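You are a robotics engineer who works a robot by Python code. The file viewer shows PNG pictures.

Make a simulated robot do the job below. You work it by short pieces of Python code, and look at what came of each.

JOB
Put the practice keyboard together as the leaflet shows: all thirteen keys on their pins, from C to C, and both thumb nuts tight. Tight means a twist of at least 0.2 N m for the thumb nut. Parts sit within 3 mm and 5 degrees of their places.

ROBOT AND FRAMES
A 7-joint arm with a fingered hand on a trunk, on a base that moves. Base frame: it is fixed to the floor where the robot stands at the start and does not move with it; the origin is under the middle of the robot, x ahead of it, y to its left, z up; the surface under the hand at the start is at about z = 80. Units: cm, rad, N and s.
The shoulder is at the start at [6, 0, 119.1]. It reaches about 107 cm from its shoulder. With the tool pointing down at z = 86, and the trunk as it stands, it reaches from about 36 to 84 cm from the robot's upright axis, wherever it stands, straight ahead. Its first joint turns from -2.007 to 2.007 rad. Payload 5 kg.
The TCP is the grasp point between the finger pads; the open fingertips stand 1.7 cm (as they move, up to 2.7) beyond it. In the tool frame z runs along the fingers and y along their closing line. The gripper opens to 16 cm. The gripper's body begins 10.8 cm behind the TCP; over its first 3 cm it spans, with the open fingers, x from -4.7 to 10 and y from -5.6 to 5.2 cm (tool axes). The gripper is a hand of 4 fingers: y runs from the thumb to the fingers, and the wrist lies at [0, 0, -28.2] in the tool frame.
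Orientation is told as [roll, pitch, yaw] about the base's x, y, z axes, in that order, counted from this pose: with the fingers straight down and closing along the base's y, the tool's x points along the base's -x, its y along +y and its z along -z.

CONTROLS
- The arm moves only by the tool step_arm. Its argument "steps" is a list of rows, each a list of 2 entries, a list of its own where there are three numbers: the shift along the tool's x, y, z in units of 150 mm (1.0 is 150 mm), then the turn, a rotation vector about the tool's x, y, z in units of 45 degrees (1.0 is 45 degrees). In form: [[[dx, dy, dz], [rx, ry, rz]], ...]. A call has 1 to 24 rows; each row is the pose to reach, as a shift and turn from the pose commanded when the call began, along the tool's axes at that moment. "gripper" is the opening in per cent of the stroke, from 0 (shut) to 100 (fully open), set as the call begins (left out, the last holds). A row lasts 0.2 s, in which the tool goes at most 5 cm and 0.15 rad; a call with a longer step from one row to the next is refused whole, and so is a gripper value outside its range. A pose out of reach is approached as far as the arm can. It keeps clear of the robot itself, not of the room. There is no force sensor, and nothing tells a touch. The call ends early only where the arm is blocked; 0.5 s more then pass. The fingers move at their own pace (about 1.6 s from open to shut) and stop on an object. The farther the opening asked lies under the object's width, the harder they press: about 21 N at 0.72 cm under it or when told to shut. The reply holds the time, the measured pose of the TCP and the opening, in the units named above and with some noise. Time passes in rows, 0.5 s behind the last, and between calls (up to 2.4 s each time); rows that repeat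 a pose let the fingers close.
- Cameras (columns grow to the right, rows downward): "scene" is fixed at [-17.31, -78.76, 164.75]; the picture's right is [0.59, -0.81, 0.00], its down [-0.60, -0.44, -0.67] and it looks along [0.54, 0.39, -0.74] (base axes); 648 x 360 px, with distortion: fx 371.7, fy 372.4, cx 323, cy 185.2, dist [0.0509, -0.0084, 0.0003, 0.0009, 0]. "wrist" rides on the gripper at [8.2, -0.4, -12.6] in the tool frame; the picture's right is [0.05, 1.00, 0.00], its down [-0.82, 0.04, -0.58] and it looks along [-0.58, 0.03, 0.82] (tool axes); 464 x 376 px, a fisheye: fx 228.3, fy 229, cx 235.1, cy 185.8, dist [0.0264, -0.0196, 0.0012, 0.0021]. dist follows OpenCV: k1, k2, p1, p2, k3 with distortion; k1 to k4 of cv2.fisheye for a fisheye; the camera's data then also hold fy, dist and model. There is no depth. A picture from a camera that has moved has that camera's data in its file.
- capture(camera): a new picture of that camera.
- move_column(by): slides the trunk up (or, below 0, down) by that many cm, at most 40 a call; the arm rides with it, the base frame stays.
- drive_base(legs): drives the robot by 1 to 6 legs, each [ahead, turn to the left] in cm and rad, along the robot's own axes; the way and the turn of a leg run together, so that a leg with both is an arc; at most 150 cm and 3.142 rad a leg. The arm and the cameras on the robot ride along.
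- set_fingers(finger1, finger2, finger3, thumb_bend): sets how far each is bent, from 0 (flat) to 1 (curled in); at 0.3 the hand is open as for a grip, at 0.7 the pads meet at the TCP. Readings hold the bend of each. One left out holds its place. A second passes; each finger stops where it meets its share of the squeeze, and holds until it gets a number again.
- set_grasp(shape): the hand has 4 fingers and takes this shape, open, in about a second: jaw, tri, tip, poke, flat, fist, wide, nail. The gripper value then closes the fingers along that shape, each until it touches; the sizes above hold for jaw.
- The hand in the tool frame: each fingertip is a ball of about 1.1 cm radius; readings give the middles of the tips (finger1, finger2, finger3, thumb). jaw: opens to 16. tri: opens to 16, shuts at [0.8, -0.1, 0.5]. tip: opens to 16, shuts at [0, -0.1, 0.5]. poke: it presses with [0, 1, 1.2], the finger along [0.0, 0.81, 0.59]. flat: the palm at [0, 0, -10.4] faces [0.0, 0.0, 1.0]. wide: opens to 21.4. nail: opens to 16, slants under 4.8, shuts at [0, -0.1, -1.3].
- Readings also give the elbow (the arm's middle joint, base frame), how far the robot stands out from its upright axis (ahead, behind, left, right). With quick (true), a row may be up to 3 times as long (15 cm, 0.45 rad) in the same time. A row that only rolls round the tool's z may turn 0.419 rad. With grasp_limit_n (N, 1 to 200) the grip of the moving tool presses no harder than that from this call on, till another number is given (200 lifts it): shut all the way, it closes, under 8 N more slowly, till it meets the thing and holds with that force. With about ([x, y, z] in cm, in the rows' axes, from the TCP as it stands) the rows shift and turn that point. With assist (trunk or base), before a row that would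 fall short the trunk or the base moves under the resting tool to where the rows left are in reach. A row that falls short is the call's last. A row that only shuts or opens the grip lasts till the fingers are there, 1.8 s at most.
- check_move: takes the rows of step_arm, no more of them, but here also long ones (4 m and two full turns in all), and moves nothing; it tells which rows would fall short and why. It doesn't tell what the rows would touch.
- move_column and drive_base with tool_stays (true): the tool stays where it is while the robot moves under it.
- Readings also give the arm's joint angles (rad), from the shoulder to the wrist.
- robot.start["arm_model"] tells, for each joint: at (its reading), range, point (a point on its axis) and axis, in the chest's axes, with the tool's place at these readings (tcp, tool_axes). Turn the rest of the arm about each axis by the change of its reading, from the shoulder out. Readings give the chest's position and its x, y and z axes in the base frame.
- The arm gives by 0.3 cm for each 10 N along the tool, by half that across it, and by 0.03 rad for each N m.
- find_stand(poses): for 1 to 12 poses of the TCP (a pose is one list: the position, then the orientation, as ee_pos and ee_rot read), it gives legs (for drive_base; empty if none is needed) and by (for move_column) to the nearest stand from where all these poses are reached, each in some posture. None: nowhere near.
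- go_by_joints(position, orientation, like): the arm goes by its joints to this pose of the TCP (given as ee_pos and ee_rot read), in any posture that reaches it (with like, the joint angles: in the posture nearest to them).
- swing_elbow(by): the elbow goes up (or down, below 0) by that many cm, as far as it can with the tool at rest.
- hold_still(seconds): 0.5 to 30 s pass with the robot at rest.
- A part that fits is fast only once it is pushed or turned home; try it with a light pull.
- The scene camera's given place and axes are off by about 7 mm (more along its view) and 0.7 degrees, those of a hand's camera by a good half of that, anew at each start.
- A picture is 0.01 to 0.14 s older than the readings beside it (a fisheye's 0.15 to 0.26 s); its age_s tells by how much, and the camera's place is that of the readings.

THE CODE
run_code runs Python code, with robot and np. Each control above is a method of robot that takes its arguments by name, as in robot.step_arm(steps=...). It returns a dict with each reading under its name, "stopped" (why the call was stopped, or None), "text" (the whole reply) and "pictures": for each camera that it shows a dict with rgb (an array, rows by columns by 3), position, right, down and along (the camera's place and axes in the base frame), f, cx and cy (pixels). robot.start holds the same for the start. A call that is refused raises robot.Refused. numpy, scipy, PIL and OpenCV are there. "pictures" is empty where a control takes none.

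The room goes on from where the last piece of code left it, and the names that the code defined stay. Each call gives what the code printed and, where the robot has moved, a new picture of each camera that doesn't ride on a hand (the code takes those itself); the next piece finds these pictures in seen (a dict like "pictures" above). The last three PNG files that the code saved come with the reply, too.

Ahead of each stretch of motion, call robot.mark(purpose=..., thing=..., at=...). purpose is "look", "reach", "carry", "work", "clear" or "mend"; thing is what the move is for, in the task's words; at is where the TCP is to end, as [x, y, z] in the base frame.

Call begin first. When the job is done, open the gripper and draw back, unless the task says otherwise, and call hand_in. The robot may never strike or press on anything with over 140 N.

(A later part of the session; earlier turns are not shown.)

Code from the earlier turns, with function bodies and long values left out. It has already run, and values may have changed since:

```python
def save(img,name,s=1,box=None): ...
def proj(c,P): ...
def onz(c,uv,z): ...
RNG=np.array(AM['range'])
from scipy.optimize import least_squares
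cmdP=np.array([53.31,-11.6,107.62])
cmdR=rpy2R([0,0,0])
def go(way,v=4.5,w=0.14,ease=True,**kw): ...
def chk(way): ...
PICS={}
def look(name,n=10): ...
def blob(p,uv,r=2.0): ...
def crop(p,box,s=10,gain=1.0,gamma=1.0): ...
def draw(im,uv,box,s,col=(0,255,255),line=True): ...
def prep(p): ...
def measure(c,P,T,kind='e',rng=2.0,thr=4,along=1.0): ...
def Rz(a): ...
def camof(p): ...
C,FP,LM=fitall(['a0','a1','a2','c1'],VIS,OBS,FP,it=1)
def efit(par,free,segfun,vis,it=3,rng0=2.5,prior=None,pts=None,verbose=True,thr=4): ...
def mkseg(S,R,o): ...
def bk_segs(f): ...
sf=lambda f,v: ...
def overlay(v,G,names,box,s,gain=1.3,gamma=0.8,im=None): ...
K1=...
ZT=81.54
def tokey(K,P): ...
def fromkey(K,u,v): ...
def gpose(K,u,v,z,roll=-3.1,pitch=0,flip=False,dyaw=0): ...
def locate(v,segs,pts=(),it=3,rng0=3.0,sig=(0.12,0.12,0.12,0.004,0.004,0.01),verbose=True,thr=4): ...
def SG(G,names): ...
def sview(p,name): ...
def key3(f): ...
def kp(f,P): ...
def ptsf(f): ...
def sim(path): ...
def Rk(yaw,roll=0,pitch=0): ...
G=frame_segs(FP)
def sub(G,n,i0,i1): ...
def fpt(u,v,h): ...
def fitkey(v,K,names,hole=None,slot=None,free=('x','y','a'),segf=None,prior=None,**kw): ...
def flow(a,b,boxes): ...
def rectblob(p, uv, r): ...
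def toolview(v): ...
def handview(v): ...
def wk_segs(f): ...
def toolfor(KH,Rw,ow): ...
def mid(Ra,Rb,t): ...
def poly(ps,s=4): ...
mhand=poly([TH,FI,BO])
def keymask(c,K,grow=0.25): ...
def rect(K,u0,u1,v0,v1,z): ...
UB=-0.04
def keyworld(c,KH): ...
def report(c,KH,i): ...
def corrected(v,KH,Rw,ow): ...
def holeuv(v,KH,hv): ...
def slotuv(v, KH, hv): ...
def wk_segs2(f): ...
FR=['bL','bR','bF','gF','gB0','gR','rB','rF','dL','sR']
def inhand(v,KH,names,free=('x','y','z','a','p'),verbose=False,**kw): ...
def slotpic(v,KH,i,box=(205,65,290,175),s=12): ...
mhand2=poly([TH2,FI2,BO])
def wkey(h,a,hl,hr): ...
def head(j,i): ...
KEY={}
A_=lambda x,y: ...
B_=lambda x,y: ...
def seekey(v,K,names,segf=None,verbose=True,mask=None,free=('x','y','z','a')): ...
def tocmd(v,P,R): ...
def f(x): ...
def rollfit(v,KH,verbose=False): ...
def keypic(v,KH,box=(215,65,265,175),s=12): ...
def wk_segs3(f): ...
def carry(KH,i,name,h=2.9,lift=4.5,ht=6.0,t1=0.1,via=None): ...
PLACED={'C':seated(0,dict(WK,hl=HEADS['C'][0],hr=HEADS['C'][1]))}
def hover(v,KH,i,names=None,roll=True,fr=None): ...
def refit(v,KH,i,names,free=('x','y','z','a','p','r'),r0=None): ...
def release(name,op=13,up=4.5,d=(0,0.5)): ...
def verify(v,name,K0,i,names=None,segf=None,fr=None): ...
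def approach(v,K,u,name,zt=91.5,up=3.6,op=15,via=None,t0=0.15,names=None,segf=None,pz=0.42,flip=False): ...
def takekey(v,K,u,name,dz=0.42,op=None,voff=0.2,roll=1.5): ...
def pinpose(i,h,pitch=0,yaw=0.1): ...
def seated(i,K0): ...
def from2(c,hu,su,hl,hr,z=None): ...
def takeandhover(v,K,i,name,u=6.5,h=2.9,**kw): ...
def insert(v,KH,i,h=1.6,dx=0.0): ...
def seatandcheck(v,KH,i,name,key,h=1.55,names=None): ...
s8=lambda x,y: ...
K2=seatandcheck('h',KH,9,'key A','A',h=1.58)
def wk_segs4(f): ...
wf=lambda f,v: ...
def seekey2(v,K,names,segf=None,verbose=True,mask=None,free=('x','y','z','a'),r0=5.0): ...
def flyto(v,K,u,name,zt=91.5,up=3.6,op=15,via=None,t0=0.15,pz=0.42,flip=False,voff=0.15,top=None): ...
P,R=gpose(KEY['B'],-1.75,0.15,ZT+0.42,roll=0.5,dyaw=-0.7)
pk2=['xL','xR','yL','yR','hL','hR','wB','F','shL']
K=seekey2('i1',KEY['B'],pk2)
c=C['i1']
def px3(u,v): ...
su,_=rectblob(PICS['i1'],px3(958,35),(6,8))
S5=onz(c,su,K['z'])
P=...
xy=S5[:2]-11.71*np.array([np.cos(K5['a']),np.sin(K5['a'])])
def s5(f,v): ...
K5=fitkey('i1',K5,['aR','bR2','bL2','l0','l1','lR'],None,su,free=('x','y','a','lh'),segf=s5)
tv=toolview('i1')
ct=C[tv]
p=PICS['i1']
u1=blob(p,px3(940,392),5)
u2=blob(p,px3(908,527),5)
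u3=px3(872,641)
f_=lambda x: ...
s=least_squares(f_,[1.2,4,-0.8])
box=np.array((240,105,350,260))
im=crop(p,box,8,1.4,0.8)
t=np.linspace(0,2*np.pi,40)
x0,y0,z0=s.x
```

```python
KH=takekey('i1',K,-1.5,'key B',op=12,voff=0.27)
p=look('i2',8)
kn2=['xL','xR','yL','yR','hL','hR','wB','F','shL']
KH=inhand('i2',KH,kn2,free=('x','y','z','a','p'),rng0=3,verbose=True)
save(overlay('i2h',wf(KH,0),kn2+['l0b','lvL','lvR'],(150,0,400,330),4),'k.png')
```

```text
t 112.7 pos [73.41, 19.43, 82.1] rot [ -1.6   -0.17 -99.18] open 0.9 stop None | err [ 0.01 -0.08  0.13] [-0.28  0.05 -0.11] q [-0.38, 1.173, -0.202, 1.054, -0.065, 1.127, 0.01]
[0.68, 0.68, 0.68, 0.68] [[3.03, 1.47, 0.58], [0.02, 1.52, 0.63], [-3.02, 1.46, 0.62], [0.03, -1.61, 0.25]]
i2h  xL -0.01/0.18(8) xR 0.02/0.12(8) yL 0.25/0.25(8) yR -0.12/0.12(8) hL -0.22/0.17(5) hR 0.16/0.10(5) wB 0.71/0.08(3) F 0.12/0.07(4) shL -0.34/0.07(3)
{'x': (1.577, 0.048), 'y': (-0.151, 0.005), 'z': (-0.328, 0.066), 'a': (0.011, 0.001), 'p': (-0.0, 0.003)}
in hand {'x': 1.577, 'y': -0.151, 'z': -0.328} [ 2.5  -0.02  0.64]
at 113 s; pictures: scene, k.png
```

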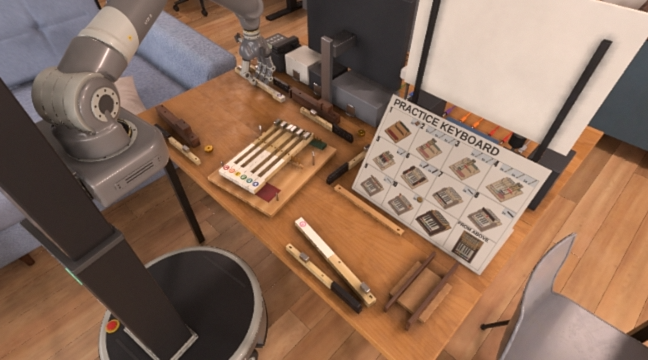

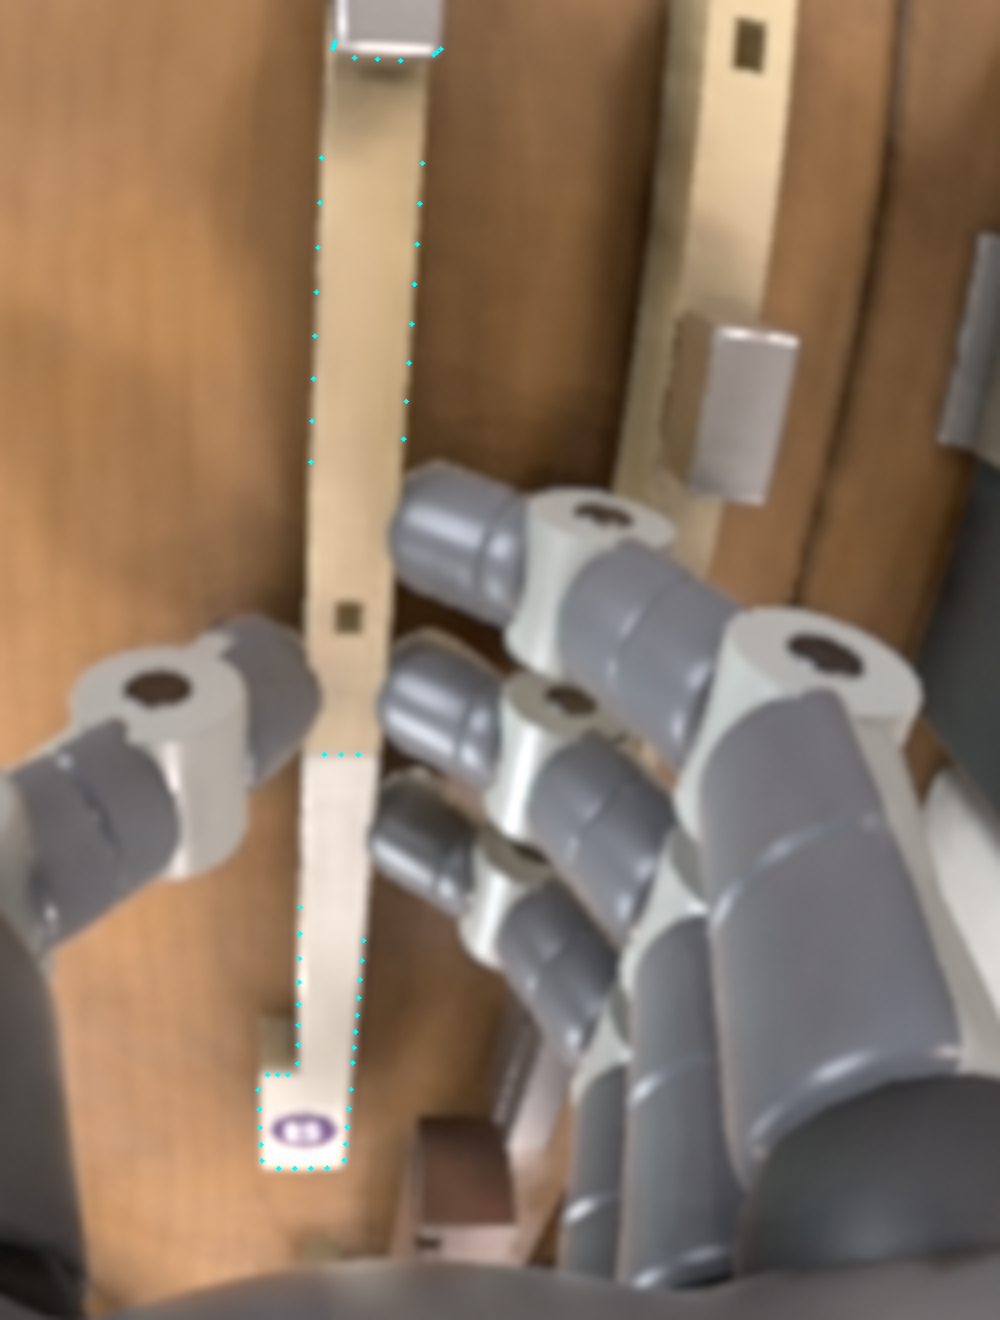

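```python
def wk_segs5(f):
    return wk_segs4(f)+[('l0p',(f['l0'],-.35,f['lh']),(f['l0'],.35,f['lh']),'+',5),('shR',(-12.5,f['wr']-.25,0),(-12.5,f['hr']+.25,0),'e',3)]
wf=lambda f,v: mkseg(wk_segs5(f),*key3(f))
for v,Kx in (('h4h',K2),):
    C[v].pop('mask',None); G_=wf(Kx,0)
    for n in ('l0p','wB','F','shL','shR'):
        uv,nr,ok,off,st=measure(C[v],*G_[n],rng=2.5); print(v,n,np.round(off,2),ok)
Kx=fitkey('i2h',KH,kn2+['l0p'],holeuv('i2',KH,'i2h'),None,free=('x','y','z','a','p'),prior=dict(p=0.02,z=0.15))
Kx=fitkey('i1',K,kn2+['l0p'],rectblob(PICS['i1'],proj(C['i1'],kp(K,[0,0,0])),(5,4.5))[0],None,free=('x','y','z','a'),prior=dict(p=0.02,z=0.15))
```

```text
h4h l0p [-0.71 -0.63 -0.55 -0.52 -0.51] [ True  True  True  True  True]
h4h wB [-0.17 -0.18 -0.18] [ True  True  True]
h4h F [1.12 0.7  0.61 0.6 ] [ True  True  True  True]
h4h shL [0.84 0.87 0.88] [ True  True  True]
h4h shR [0.13 0.07 0.02] [ True  True  True]
i2h  xL -0.03/0.18(8) xR 0.03/0.13(8) yL 0.25/0.25(8) yR -0.11/0.12(8) hL -0.23/0.17(5) hR 0.17/0.10(5) wB 0.70/0.08(3) F 0.13/0.07(4) shL -0.35/0.07(3) l0p -
{'x': (1.585, 0.046), 'y': (-0.151, 0.005), 'z': (-0.313, 0.064), 'a': (0.011, 0.001), 'p': (-0.001, 0.003)}
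i1  xL -0.04/0.13(8) xR 0.08/0.09(8) yL 0.18/0.16(8) yR -0.12/0.13(8) hL -0.08/0.14(5) hR 0.08/0.14(5) wB 0.14/0.24(3) F 0.44/0.04(4) shL -0.37/0.10(3) l0p 0.09/0.20(5)
{'x': (73.878, 0.005), 'y': (20.862, 0.01), 'z': (81.515, 0.026), 'a': (1.428, 0.001)}
at 113 s; pictures: none, as the robot has not moved
```

```python
KH.update(x=1.44,z=-0.5,l0=8.39); kn2=['xL','xR','yL','yR','hL','hR','wB','F','shL','l0p']
KH=inhand('i2',KH,kn2,free=('x','y','z','a','p'),rng0=3,verbose=True)
KHg=dict(KH)
KH['r']=np.radians(3.5); KH['p']=KH['p']+0.0
print(FR,UB)
print(np.round(toolfor(KH,*pinpose(11,2.9))[0],2))
# droop seen on the earlier keys (pitch before/after lifting)
```

```text
i2h  xL 0.12/0.17(8) xR -0.07/0.07(8) yL 0.29/0.26(8) yR -0.16/0.12(8) hL -0.15/0.16(5) hR 0.13/0.10(5) wB 0.34/0.08(3) F 0.14/0.07(4) shL -0.33/0.07(3) l0p 0.01/0.17(5)
{'x': (1.472, 0.008), 'y': (-0.157, 0.004), 'z': (-0.434, 0.032), 'a': (0.011, 0.001), 'p': (0.003, 0.002)}
in hand {'x': 1.472, 'y': -0.157, 'z': -0.434} [2.5  0.15 0.63]
['bL', 'bR', 'bF', 'gF', 'gB0', 'gR', 'rB', 'rF', 'dL', 'sR'] -0.04
[ 43.87 -22.55  87.74]
at 113 s; pictures: none, as the robot has not moved
```

```python
KH['p']=0.025
r=carry(KH,11,'key B',h=3.2)
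p=look('i3',14); save(p['rgb'],'w.png',3)
KH=inhand('i3',KH,kn2,free=('x','y','z','a','p'),rng0=3.5,verbose=True,it=4)
save(overlay('i3h',wf(KH,0),kn2+['lvL','lvR'],(150,0,400,330),4),'k.png')
```

```text
t 117.0 pos [43.64, -22.58, 88.13] rot [   3.61    1.09 -179.62] open 0.95 stop None | err [-0.12  0.19  0.05] [-0.13  0.38  0.21] q [0.037, 0.597, -0.534, 2.192, 0.473, 0.511, 0.4]
i3h  xL -0.09/0.30(8) xR 0.07/0.17(8) yL 0.24/0.24(8) yR -0.08/0.17(8) hL -0.31/0.16(5) hR 0.12/0.16(5) wB 0.85/0.04(3) F 0.17/0.11(4) shL -0.58/0.05(3) l0p 0.07/0.39(5)
{'x': (1.496, 0.009), 'y': (-0.195, 0.005), 'z': (-0.466, 0.036), 'a': (0.013, 0.001), 'p': (0.018, 0.003)}
in hand {'x': 1.496, 'y': -0.195, 'z': -0.466} [3.5  1.06 0.76]
at 117 s; pictures: scene, w.png, k.png
```

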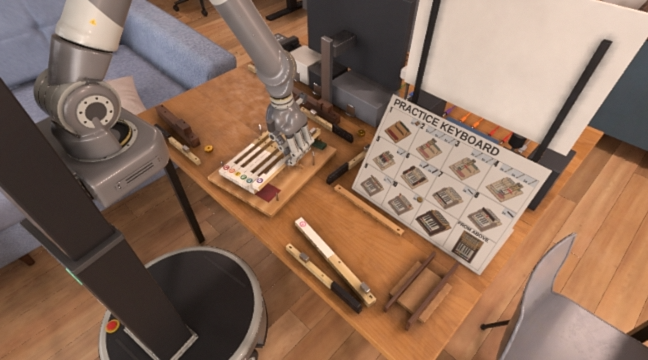

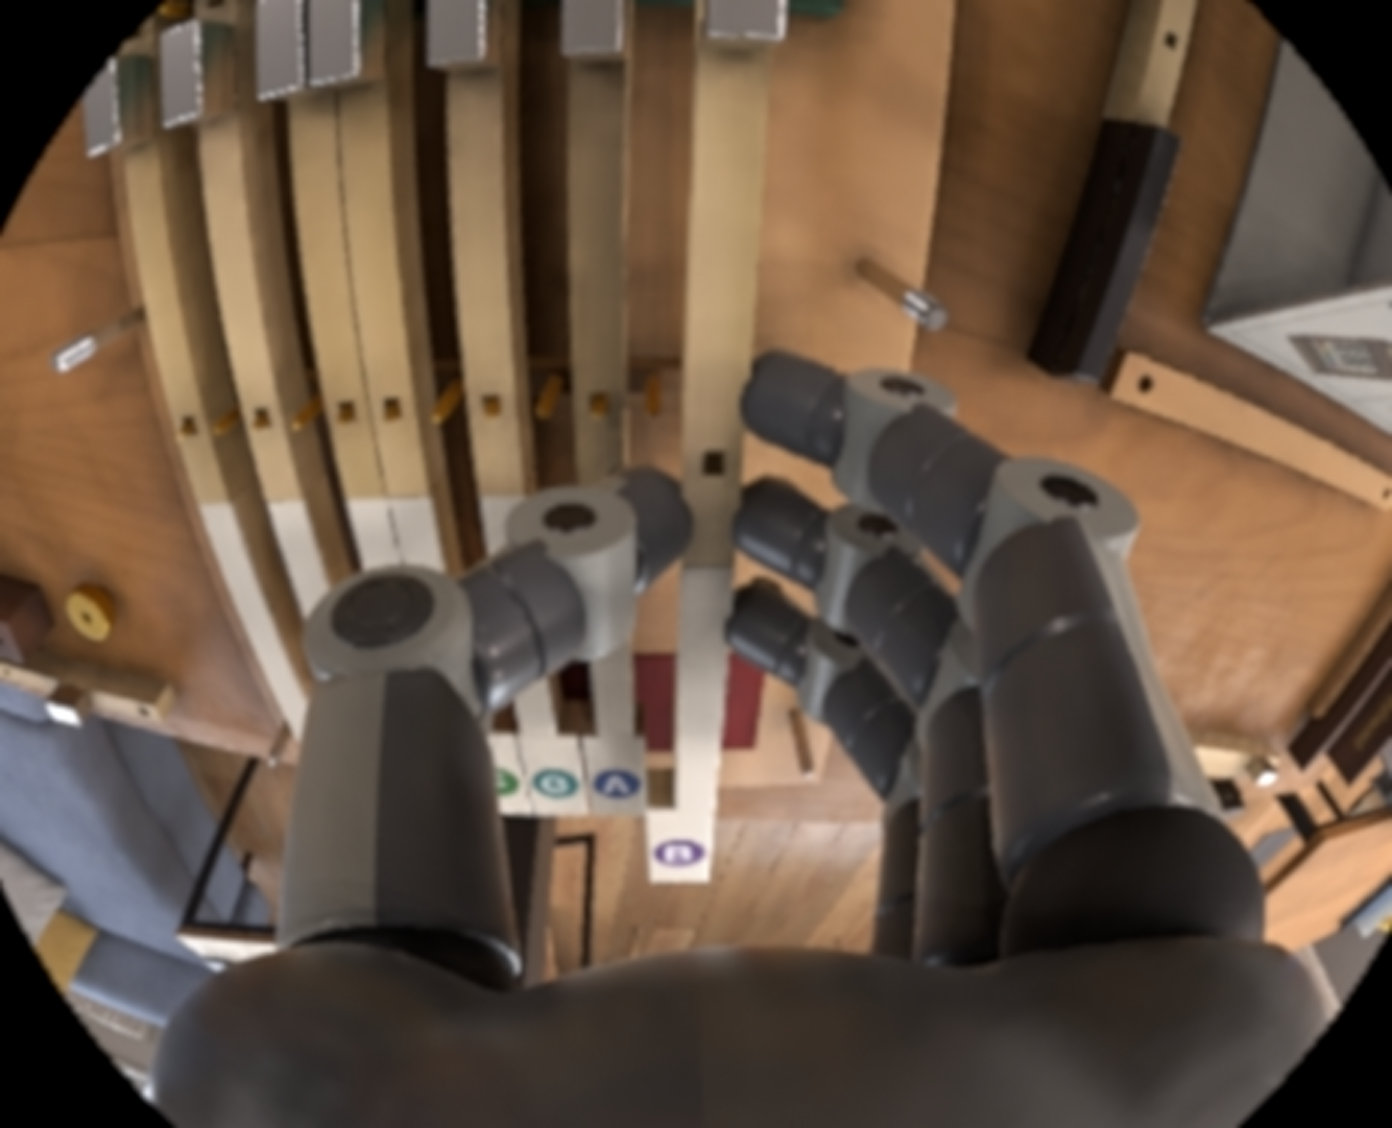

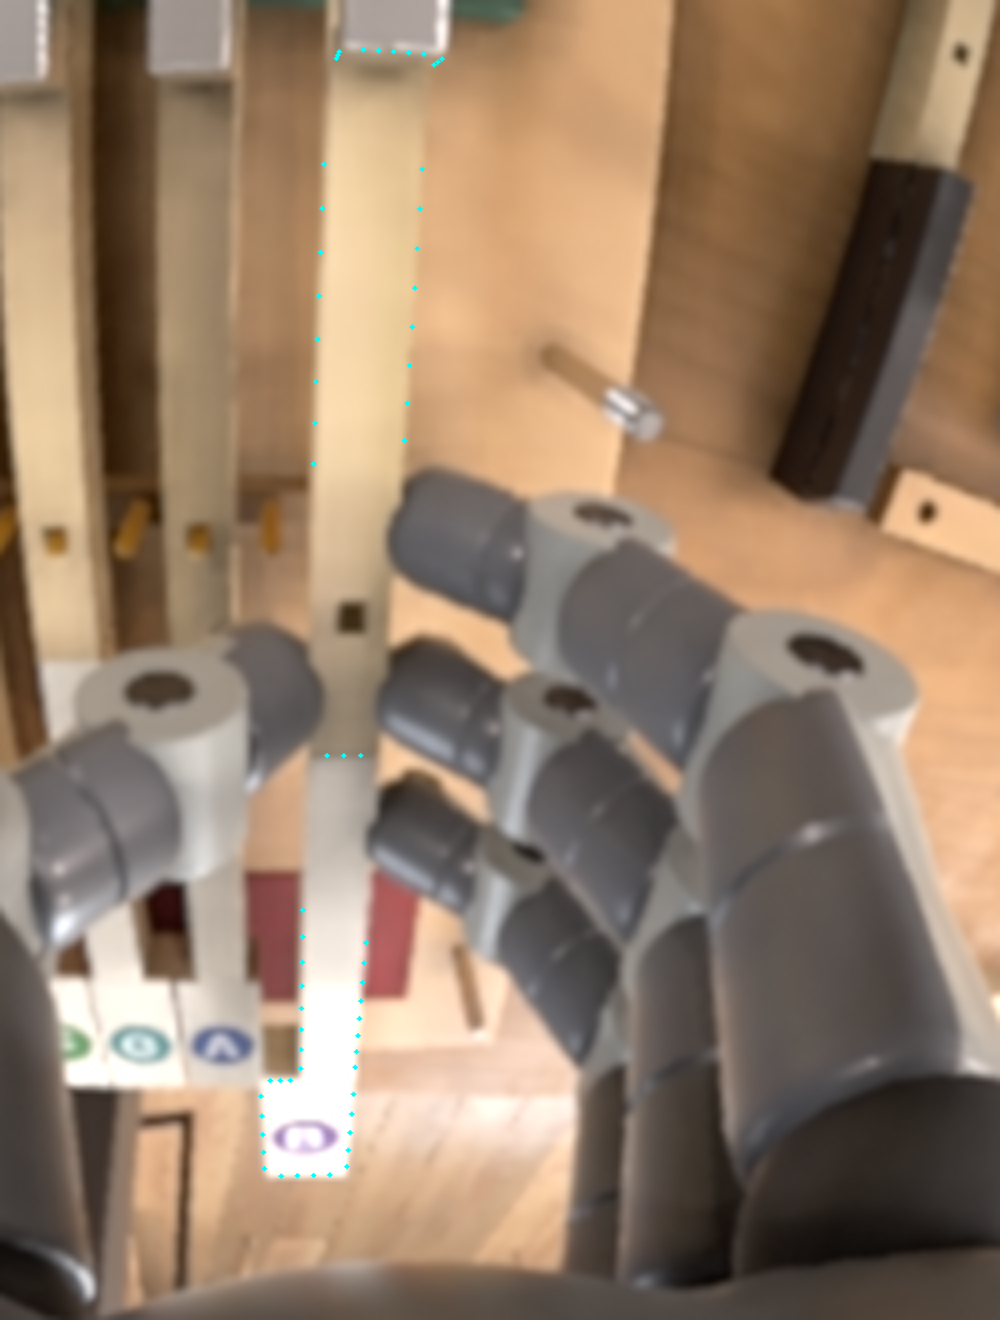

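```python
def wk_segs6(f):
    return wk_segs5(f)+[('lL2',(f['l0']+.15,f['lw']/2,f['lh']),(f['l0']+.5,f['lw']/2,f['lh']),'e',4),('lR2',(f['l0']+.15,-f['lw']/2,f['lh']),(f['l0']+.5,-f['lw']/2,f['lh']),'e',4)]
wf=lambda f,v: mkseg(wk_segs6(f),*key3(f))
FR2=['bR','bF','gF','rB','rF','rR','dR','sR','sL','aB','p1','p3','p6','p8','p10']
def hover2(v,KH,i,names,fr=None,segf=None,new=True,free=('x','y','z','a','p','r'),extra=()):
    p=look(v,14) if new else PICS[v]
    K=inhand(v,KH,names,free=free,verbose=True,rng0=2.2)
    c0=camof(p)
    for Kp in PLACED.values(): p['mask']=p['mask']|keymask(c0,Kp,0.12)
    c=locate(v,SG(G,fr or FR2)+list(extra),sig=(0.2,0.2,0.2,0.003,0.003,0.01)); report(c,K,i)
    return K
KH2=hover2('i3',KH,11,kn2+['lL2','lR2'],new=False)
box=(0,0,464,300); im=overlay('i3',G,FR2,box,4)
for Kp in PLACED.values(): draw(im,proj(C['i3'],kp(Kp,[[0,0,0],[8.39,0.6,1.78],[8.39,-0.6,1.78],[-2.69,0,0],[-17.47,Kp['hl'],0],[-17.47,Kp['hr'],0]])),np.array(box),4,(255,0,0),line=False)
save(im,'w.png')
save(overlay('i3h',wf(KH2,0),['l0p','lL2','lR2','xL','xR'],(215,0,285,60),14),'k.png')
```

```text
i3h  xL -0.03/0.30(8) xR 0.08/0.17(8) yL 0.24/0.24(8) yR -0.09/0.17(8) hL -0.32/0.17(5) hR 0.10/0.16(5) wB 0.95/0.04(3) F 0.16/0.13(4) shL -0.59/0.05(3) l0p 0.03/0.39(5) lL2 -0.53/0.14(2) lR2 0.09/0.05(4)
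{'x': (1.496, 0.009), 'y': (-0.196, 0.004), 'z': (-0.481, 0.027), 'a': (0.013, 0.001), 'p': (0.019, 0.002), 'r': (0.066, 0.006)}
in hand {'x': 1.496, 'y': -0.196, 'z': -0.481} [3.78 1.1  0.75]
 bR -0.10/0.20(9) bF -0.20/0.04(3) gF - rB -0.18/0.00(1) rF 0.16/0.20(2) rR -0.43/0.12(4) dR -0.06/0.16(3) sR -0.24/0.05(6) sL -0.88/0.08(2) aB -0.71/0.00(1) p1 - p3 - p6 - p8 - p10 -0.10/0.14(3)
i3 true-cmd [0.117 0.347 0.007] [0.07 0.4  0.15] true-read [0.192 0.148 0.015] [ 0.2   0.02 -0.05] sd [0.021 0.028 0.051] [0.25 0.12 0.08]
hole-pin [0.038 0.09  3.233] slot-pin [0.037 0.171 3.217] rpy [0.36 0.08 0.4 ]
at 117 s; pictures: w.png, k.png
```

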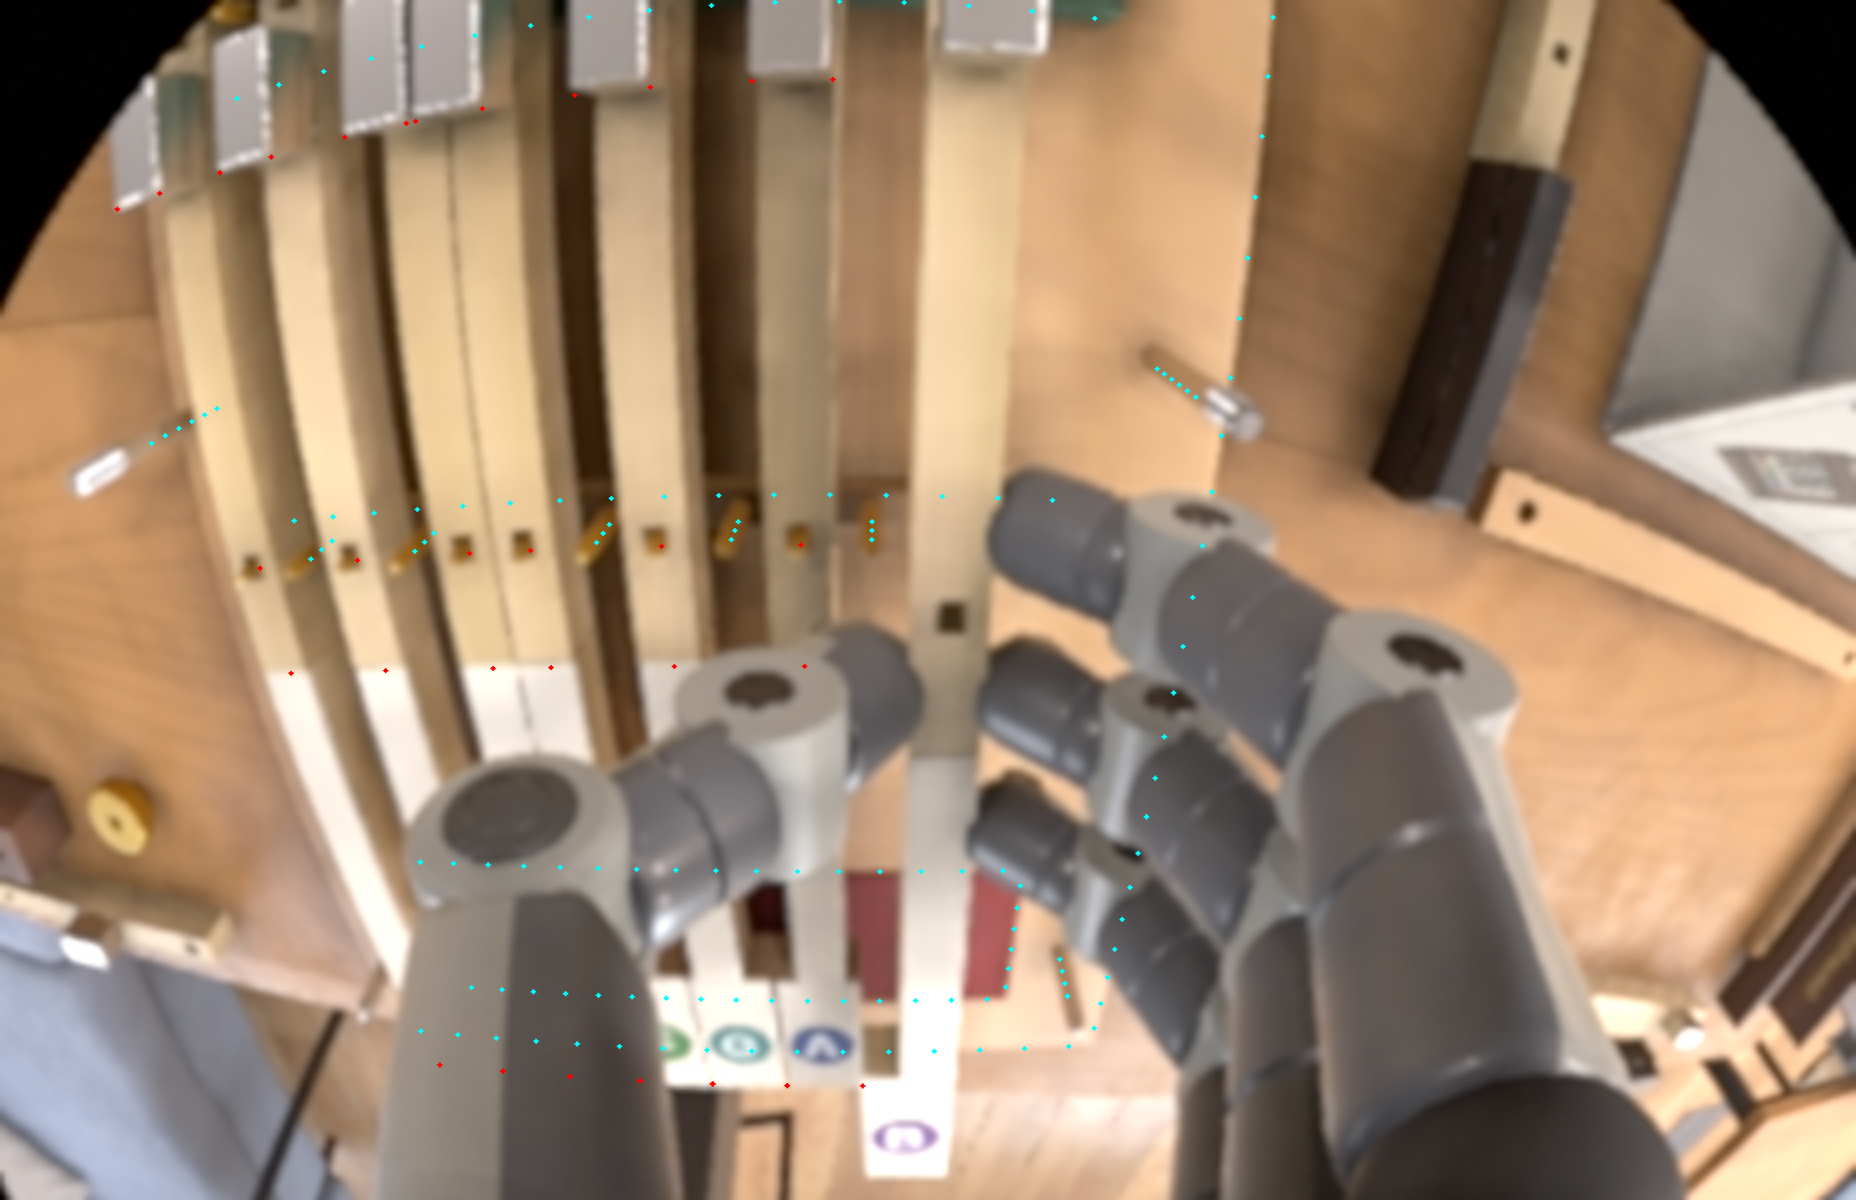

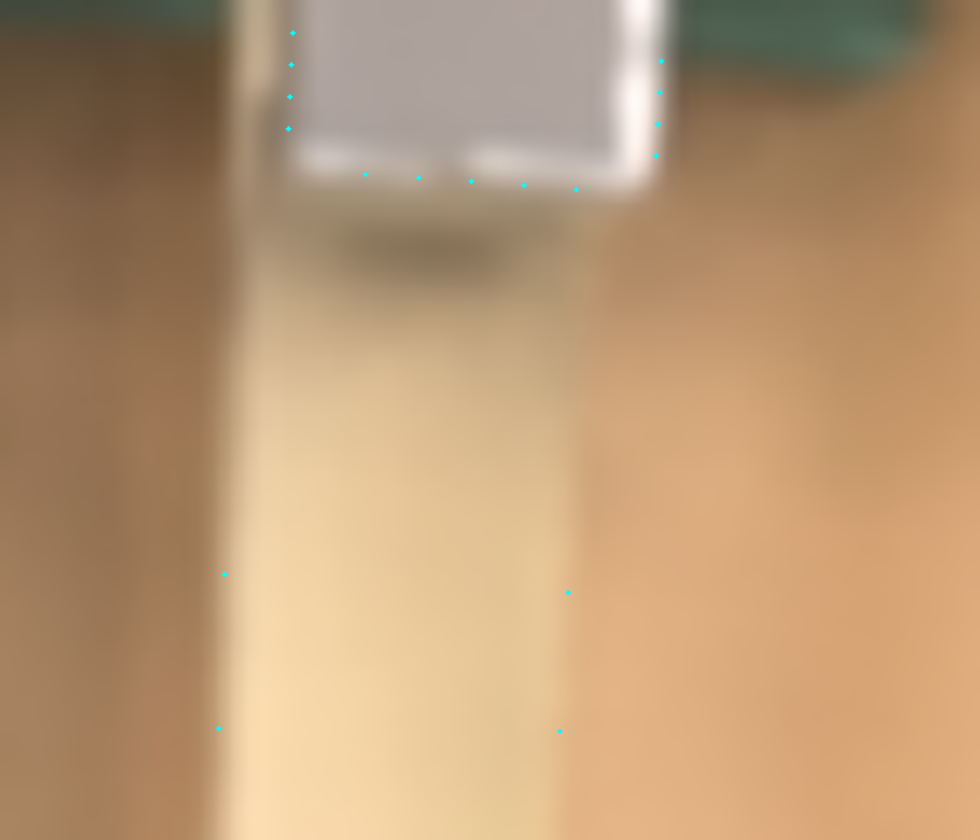

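```python
def nm(k):
    n=['tL','tR','wB','end','l0p','F','wL','wR','eL','eR']
    if k in('E','B'): n=[a for a in n if a not in('tR','wR','eR')]
    if k in('F','C2'): n=[a for a in n if a not in('tL','wL','eL')]
    return n
old={v:C[v].get('mask') for v in ['h5','h4','h3','g5','g4','g3']}
for v,Kh in (('h4',K2),('h3',K2)): C[v]['mask']=mhand|keymask(C[v+'h'],Kh,0.3)
for v in ('h5','g5'): C[v]['mask']=mhand2
SEAT={}
for k in ['C','D','E','F','G','A']:
    K0=dict(PLACED[k]); K0['l0']=8.39
    vis={v:nm(k) for v in (['h5'] if k=='A' else ['h5','h4','h3','g5'])}
    Kf=efit(K0,['x','y','z','a','p'],wf,vis,verbose=False,prior=dict(p=0.01,a=0.01,x=.2,y=.2,z=.2))
    SEAT[k]=Kf; print(k,np.round([Kf[a]-K0[a] for a in 'xyz'],3),np.round(np.degrees([Kf['a']-K0['a'],Kf['p']]),2))
Kf=efit(SEAT['G'],['x','y','z','a','p'],wf,{v:nm('G') for v in ['h5','h4','h3','g5']},verbose=True)
```

```text
C [ 0.033 -0.005  0.21 ] [-0.    0.01]
D [0.132 0.009 0.247] [-0.03 -0.07]
E [0.158 0.02  0.285] [-0.22 -0.07]
F [0.292 0.007 0.371] [ 0.07 -0.38]
G [0.104 0.03  0.164] [ 0.09 -0.03]
A [0.243 0.079 0.409] [ 0.11 -0.62]
h5  tL 0.26/0.08(4) tR -0.05/0.15(9) wB 0.87/0.03(3) end -0.51/0.00(3) l0p - F 0.03/0.02(4) wL 0.70/0.12(10) wR 0.04/0.18(10) eL 0.25/0.15(5) eR -0.40/0.11(5)
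h4  tL -0.15/0.34(4) tR -0.14/0.38(4) wB 0.23/0.14(3) end -0.09/0.00(3) l0p - F -0.06/0.10(3) wL -0.08/0.12(10) wR -0.59/0.23(10) eL 0.06/0.05(5) eR -0.79/0.34(5)
h3  tL -0.56/0.07(3) tR 0.54/0.11(4) wB 0.17/0.05(3) end -0.42/0.01(3) l0p 1.33/0.00(1) F -0.05/0.07(3) wL -0.12/0.17(10) wR -0.98/0.24(10) eL -0.28/0.11(5) eR -0.32/0.81(5)
g5  tL 0.33/0.20(12) tR 0.21/0.19(12) wB 0.11/0.06(3) end 0.38/0.16(3) l0p - F -0.09/0.05(4) wL 0.39/0.19(10) wR 0.00/0.19(10) eL 0.82/0.19(5) eR -0.04/0.14(5)
{'x': (45.531, 0.011), 'y': (-17.202, 0.004), 'z': (84.661, 0.019), 'a': (0.012, 0.0), 'p': (0.0, 0.001)}
at 117 s; pictures: none, as the robot has not moved
```

```python
def pinseg(i,h0=1.9,h1=3.1,kind='y',u=0.0): 
    return ('P%d'%i,np.array([fpt(u,FP['v0']-i*FP['pitch'],h) for h in np.linspace(h0,h1,5)]),np.tile([0,0,1.],(5,1)),kind)
v='i3'; p=PICS[v]; p['mask']=mhand|keymask(C[v+'h'],KH2,0.2)
segs=SG(G,['bR','rR','dR','sR'])+[sub(G,'bF',0,4),sub(G,'rF',0,5),sub(G,'rB',0,5),sub(G,'sL',3,6),sub(G,'gF',0,1)]+[pinseg(1,2.5),pinseg(3,2.4),pinseg(6,2.0),pinseg(8),pinseg(10)]
c=locate(v,segs,sig=(0.2,0.2,0.2,0.003,0.003,0.01)); report(c,KH2,11)
box=np.array((50,105,250,160)); im=crop(p,box,9,1.4,0.8); im0=im.copy()
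for i in range(12): draw(im,proj(c,[fpt(0,FP['v0']-i*FP['pitch'],h) for h in (1.1,3.45)]),box,9,(0,255,255))
for k,Kp in SEAT.items(): draw(im,proj(c,rect(Kp,-.25,.25,-.2,.2,0)),box,9,(255,0,0))
save(np.vstack([im,im0]),'k.png')
```

```text
bR -0.11/0.20(9) rR -0.55/0.11(4) dR 0.05/0.17(3) sR -0.56/0.06(6) bF -0.27/0.04(3) rF 0.09/0.20(2) rB -0.24/0.00(1) sL -0.29/0.45(2) gF - P1 -0.04/0.07(5) P3 -0.08/0.01(5) P6 -0.18/0.17(5) P8 -0.14/0.09(5) P10 0.26/0.10(5)
i3 true-cmd [ 0.076  0.303 -0.081] [0.11 0.52 0.11] true-read [ 0.152  0.104 -0.073] [ 0.24  0.14 -0.1 ] sd [0.016 0.023 0.054] [0.27 0.13 0.07]
hole-pin [-0.008  0.047  3.142] slot-pin [-0.009  0.119  3.102] rpy [0.4  0.2  0.35]
at 117 s; pictures: k.png
```

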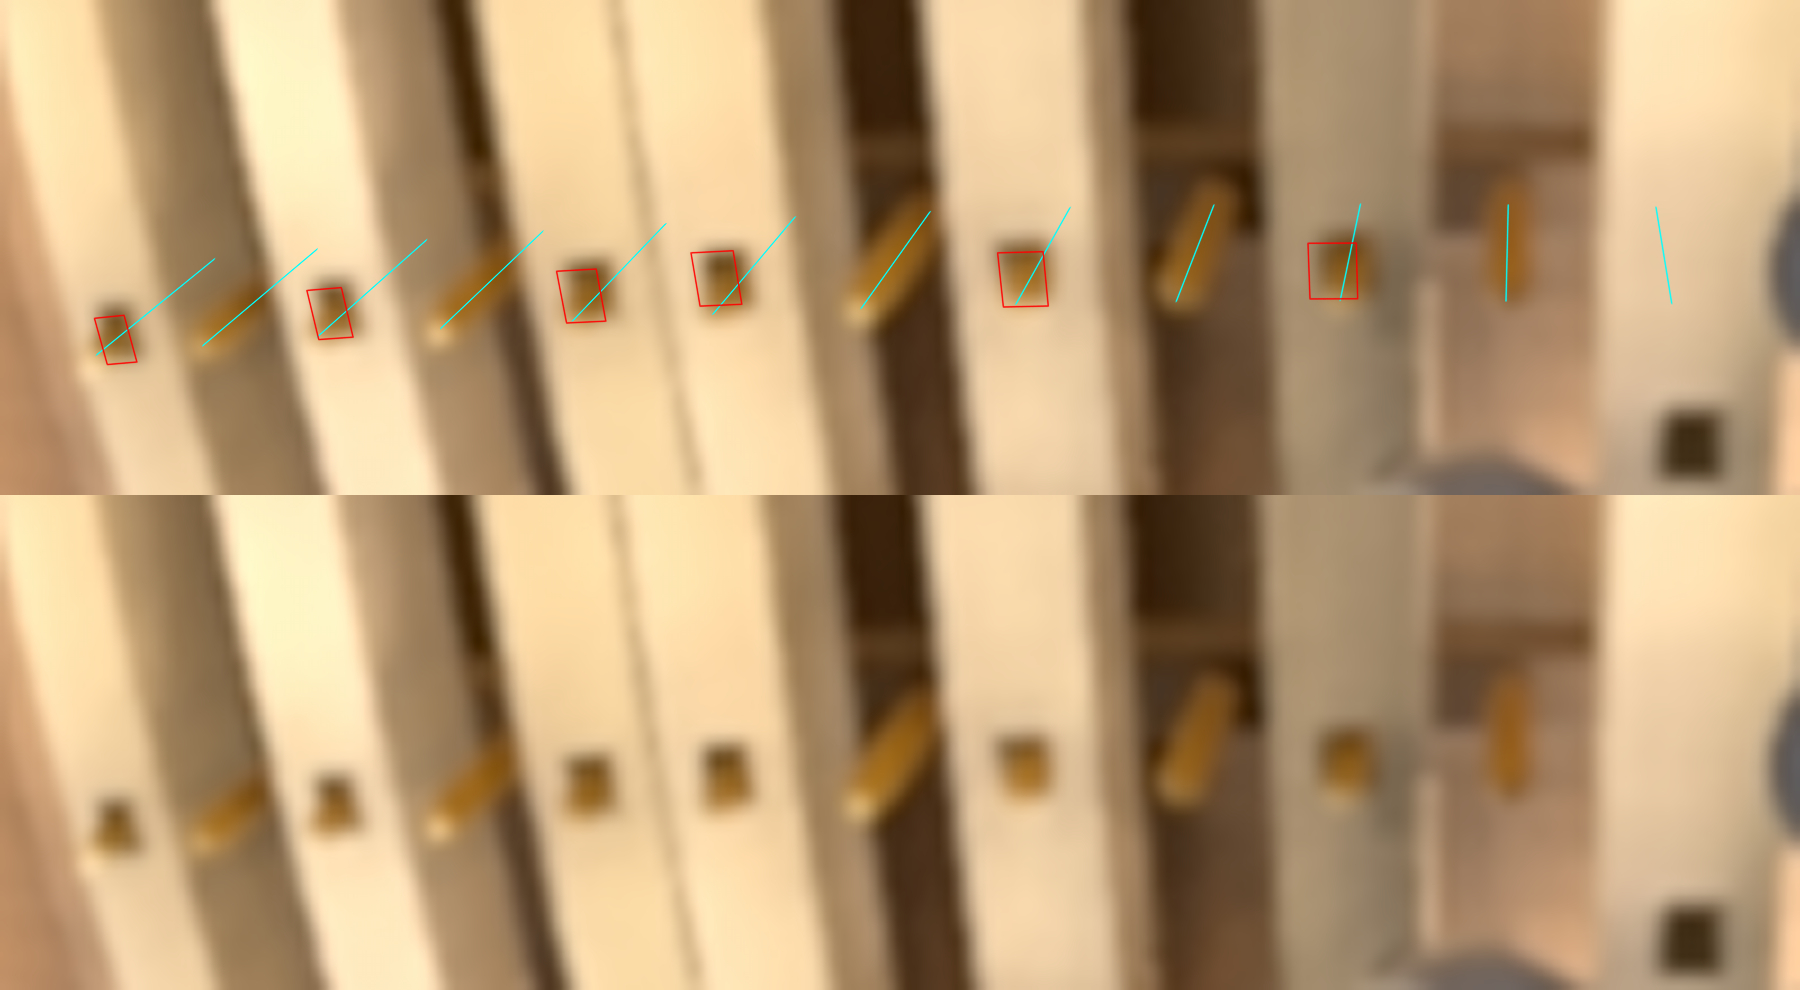

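```python
def locfr(v,K,i,free=(1,3,6,8,10),extra=(),base=None):
    p=PICS[v]; p['mask']=mhand|(keymask if 'hl' in K else bmask)(C[v+'h'],K,0.2)
    h0={1:2.5,3:2.4,6:2.0}
    segs=(base or SG(G,['bR','rR','dR','sR'])+[sub(G,'bF',0,4),sub(G,'rF',0,5),sub(G,'rB',0,5),sub(G,'sL',3,6)])+[pinseg(j,h0.get(j,1.9)) for j in free]+list(extra)
    c=locate(v,segs,sig=(0.2,0.2,0.2,0.003,0.003,0.01)); return report(c,K,i)
insert('i3',KH2,11,h=1.58)
p=look('i4',14)
K2=inhand('i4',KH2,kn2+['lL2','lR2'],free=('x','y','z','a','p','r'),verbose=True,rng0=2.2)
a,b=locfr('i4',K2,11)
save(p['rgb'],'w.png',3)
```

```text
t 118.2 pos [43.75, -22.78, 86.57] rot [  4.01   1.38 179.79] open 0.9 stop None | err [-0.01  0.02  0.06] [-0.13  0.29 -0.14] q [0.066, 0.627, -0.499, 2.192, 0.52, 0.461, 0.391]
i4h  xL 0.03/0.15(8) xR 0.03/0.15(8) yL 0.26/0.14(8) yR -0.15/0.18(8) hL -0.12/0.12(5) hR 0.02/0.15(5) wB 1.05/0.05(2) F 0.11/0.05(4) shL -0.55/0.02(3) l0p -0.01/0.38(5) lL2 -0.66/0.11(3) lR2 0.20/0.04(4)
{'x': (1.496, 0.009), 'y': (-0.189, 0.004), 'z': (-0.493, 0.022), 'a': (0.018, 0.001), 'p': (0.019, 0.002), 'r': (0.068, 0.006)}
in hand {'x': 1.496, 'y': -0.189, 'z': -0.493} [3.91 1.08 1.01]
 bR -0.08/0.19(8) rR -0.52/0.13(5) dR 0.08/0.09(3) sR -0.74/0.07(6) bF -0.16/0.22(3) rF -0.19/0.00(1) rB -0.20/0.00(1) sL -0.49/0.65(2) P1 -0.07/0.21(5) P3 -0.17/0.06(5) P6 -0.10/0.22(5) P8 -0.20/0.10(5) P10 0.34/0.06(5)
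i4 true-cmd [0.115 0.261 0.009] [ 0.16  0.33 -0.09] true-read [0.177 0.17  0.024] [0.29 0.04 0.05] sd [0.016 0.019 0.053] [0.29 0.11 0.06]
hole-pin [ 0.045 -0.046  1.662] slot-pin [ 0.045 -0.015  1.702] rpy [ 0.17 -0.2   0.15]
at 118 s; pictures: scene, w.png
```

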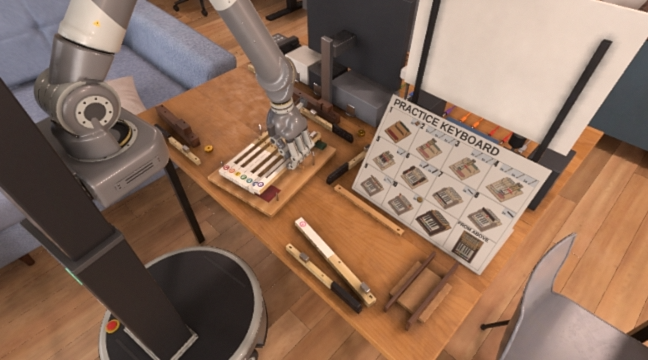

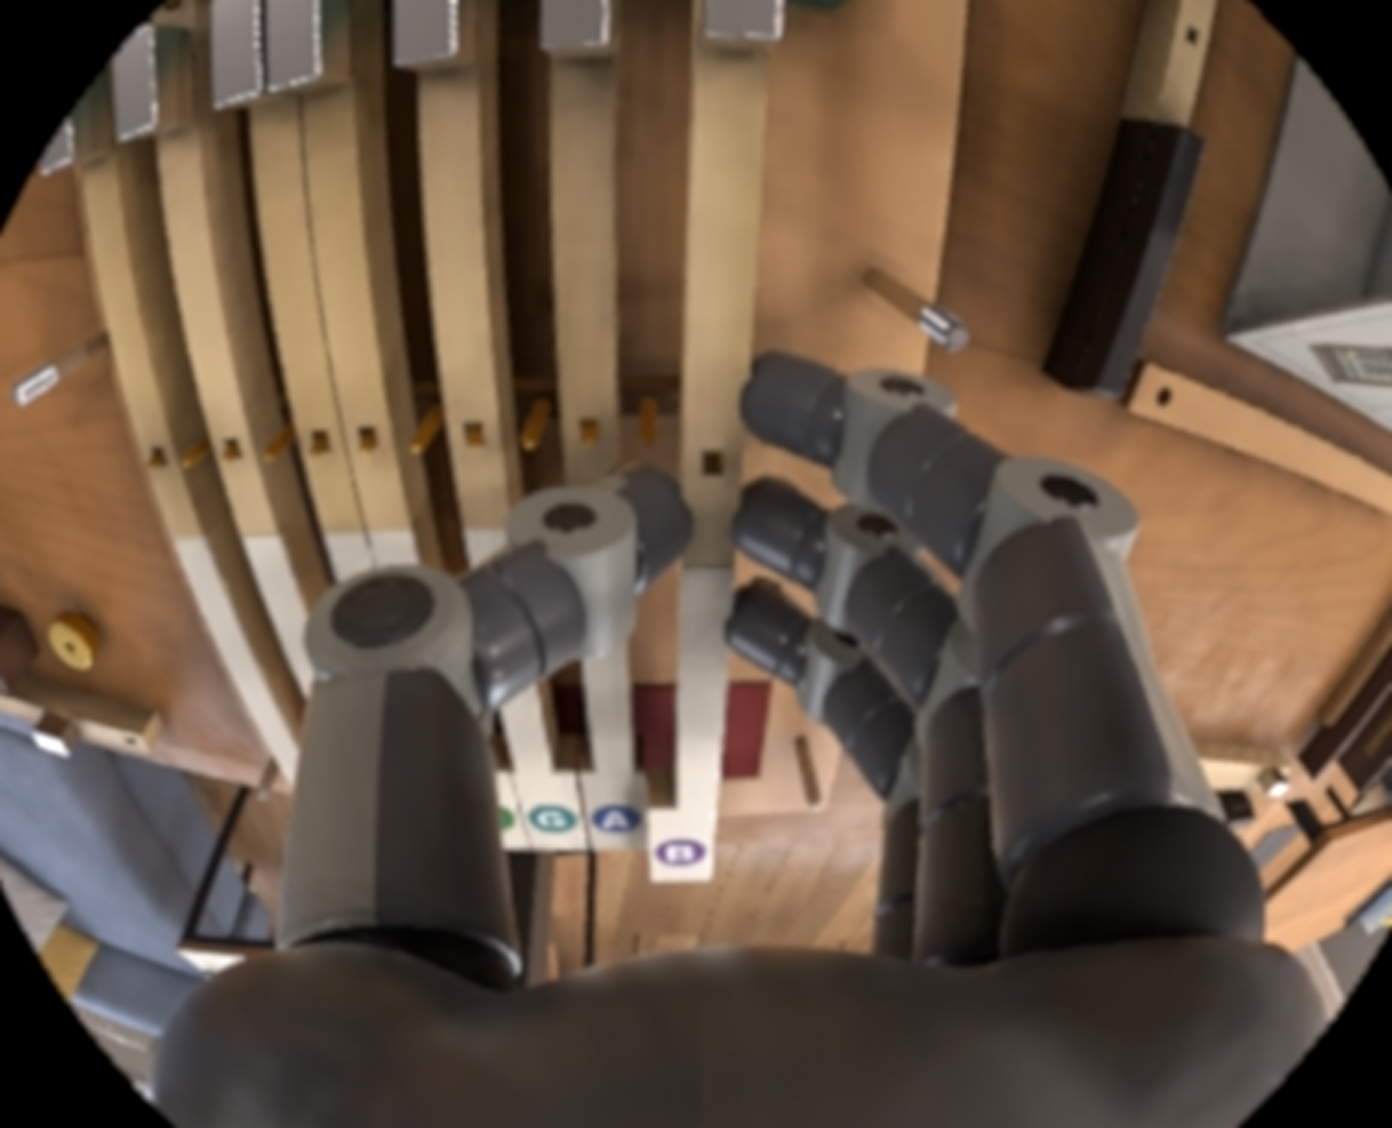

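```python
release('key B',d=(-0.3,0.3))
p=look('i5',10); PLACED['B']=seated(11,KEY['B']); save(p['rgb'],'w.png',3)
```

```text
t 120.5 pos [43.66, -22.47, 91.25] rot [  4.07   1.66 179.79] open 2.16 stop None | err [0.2  0.03 0.24] [-0.19  0.01 -0.14] q [-0.033, 0.525, -0.613, 2.213, 0.396, 0.565, 0.447]
at 120 s; pictures: scene, w.png
```

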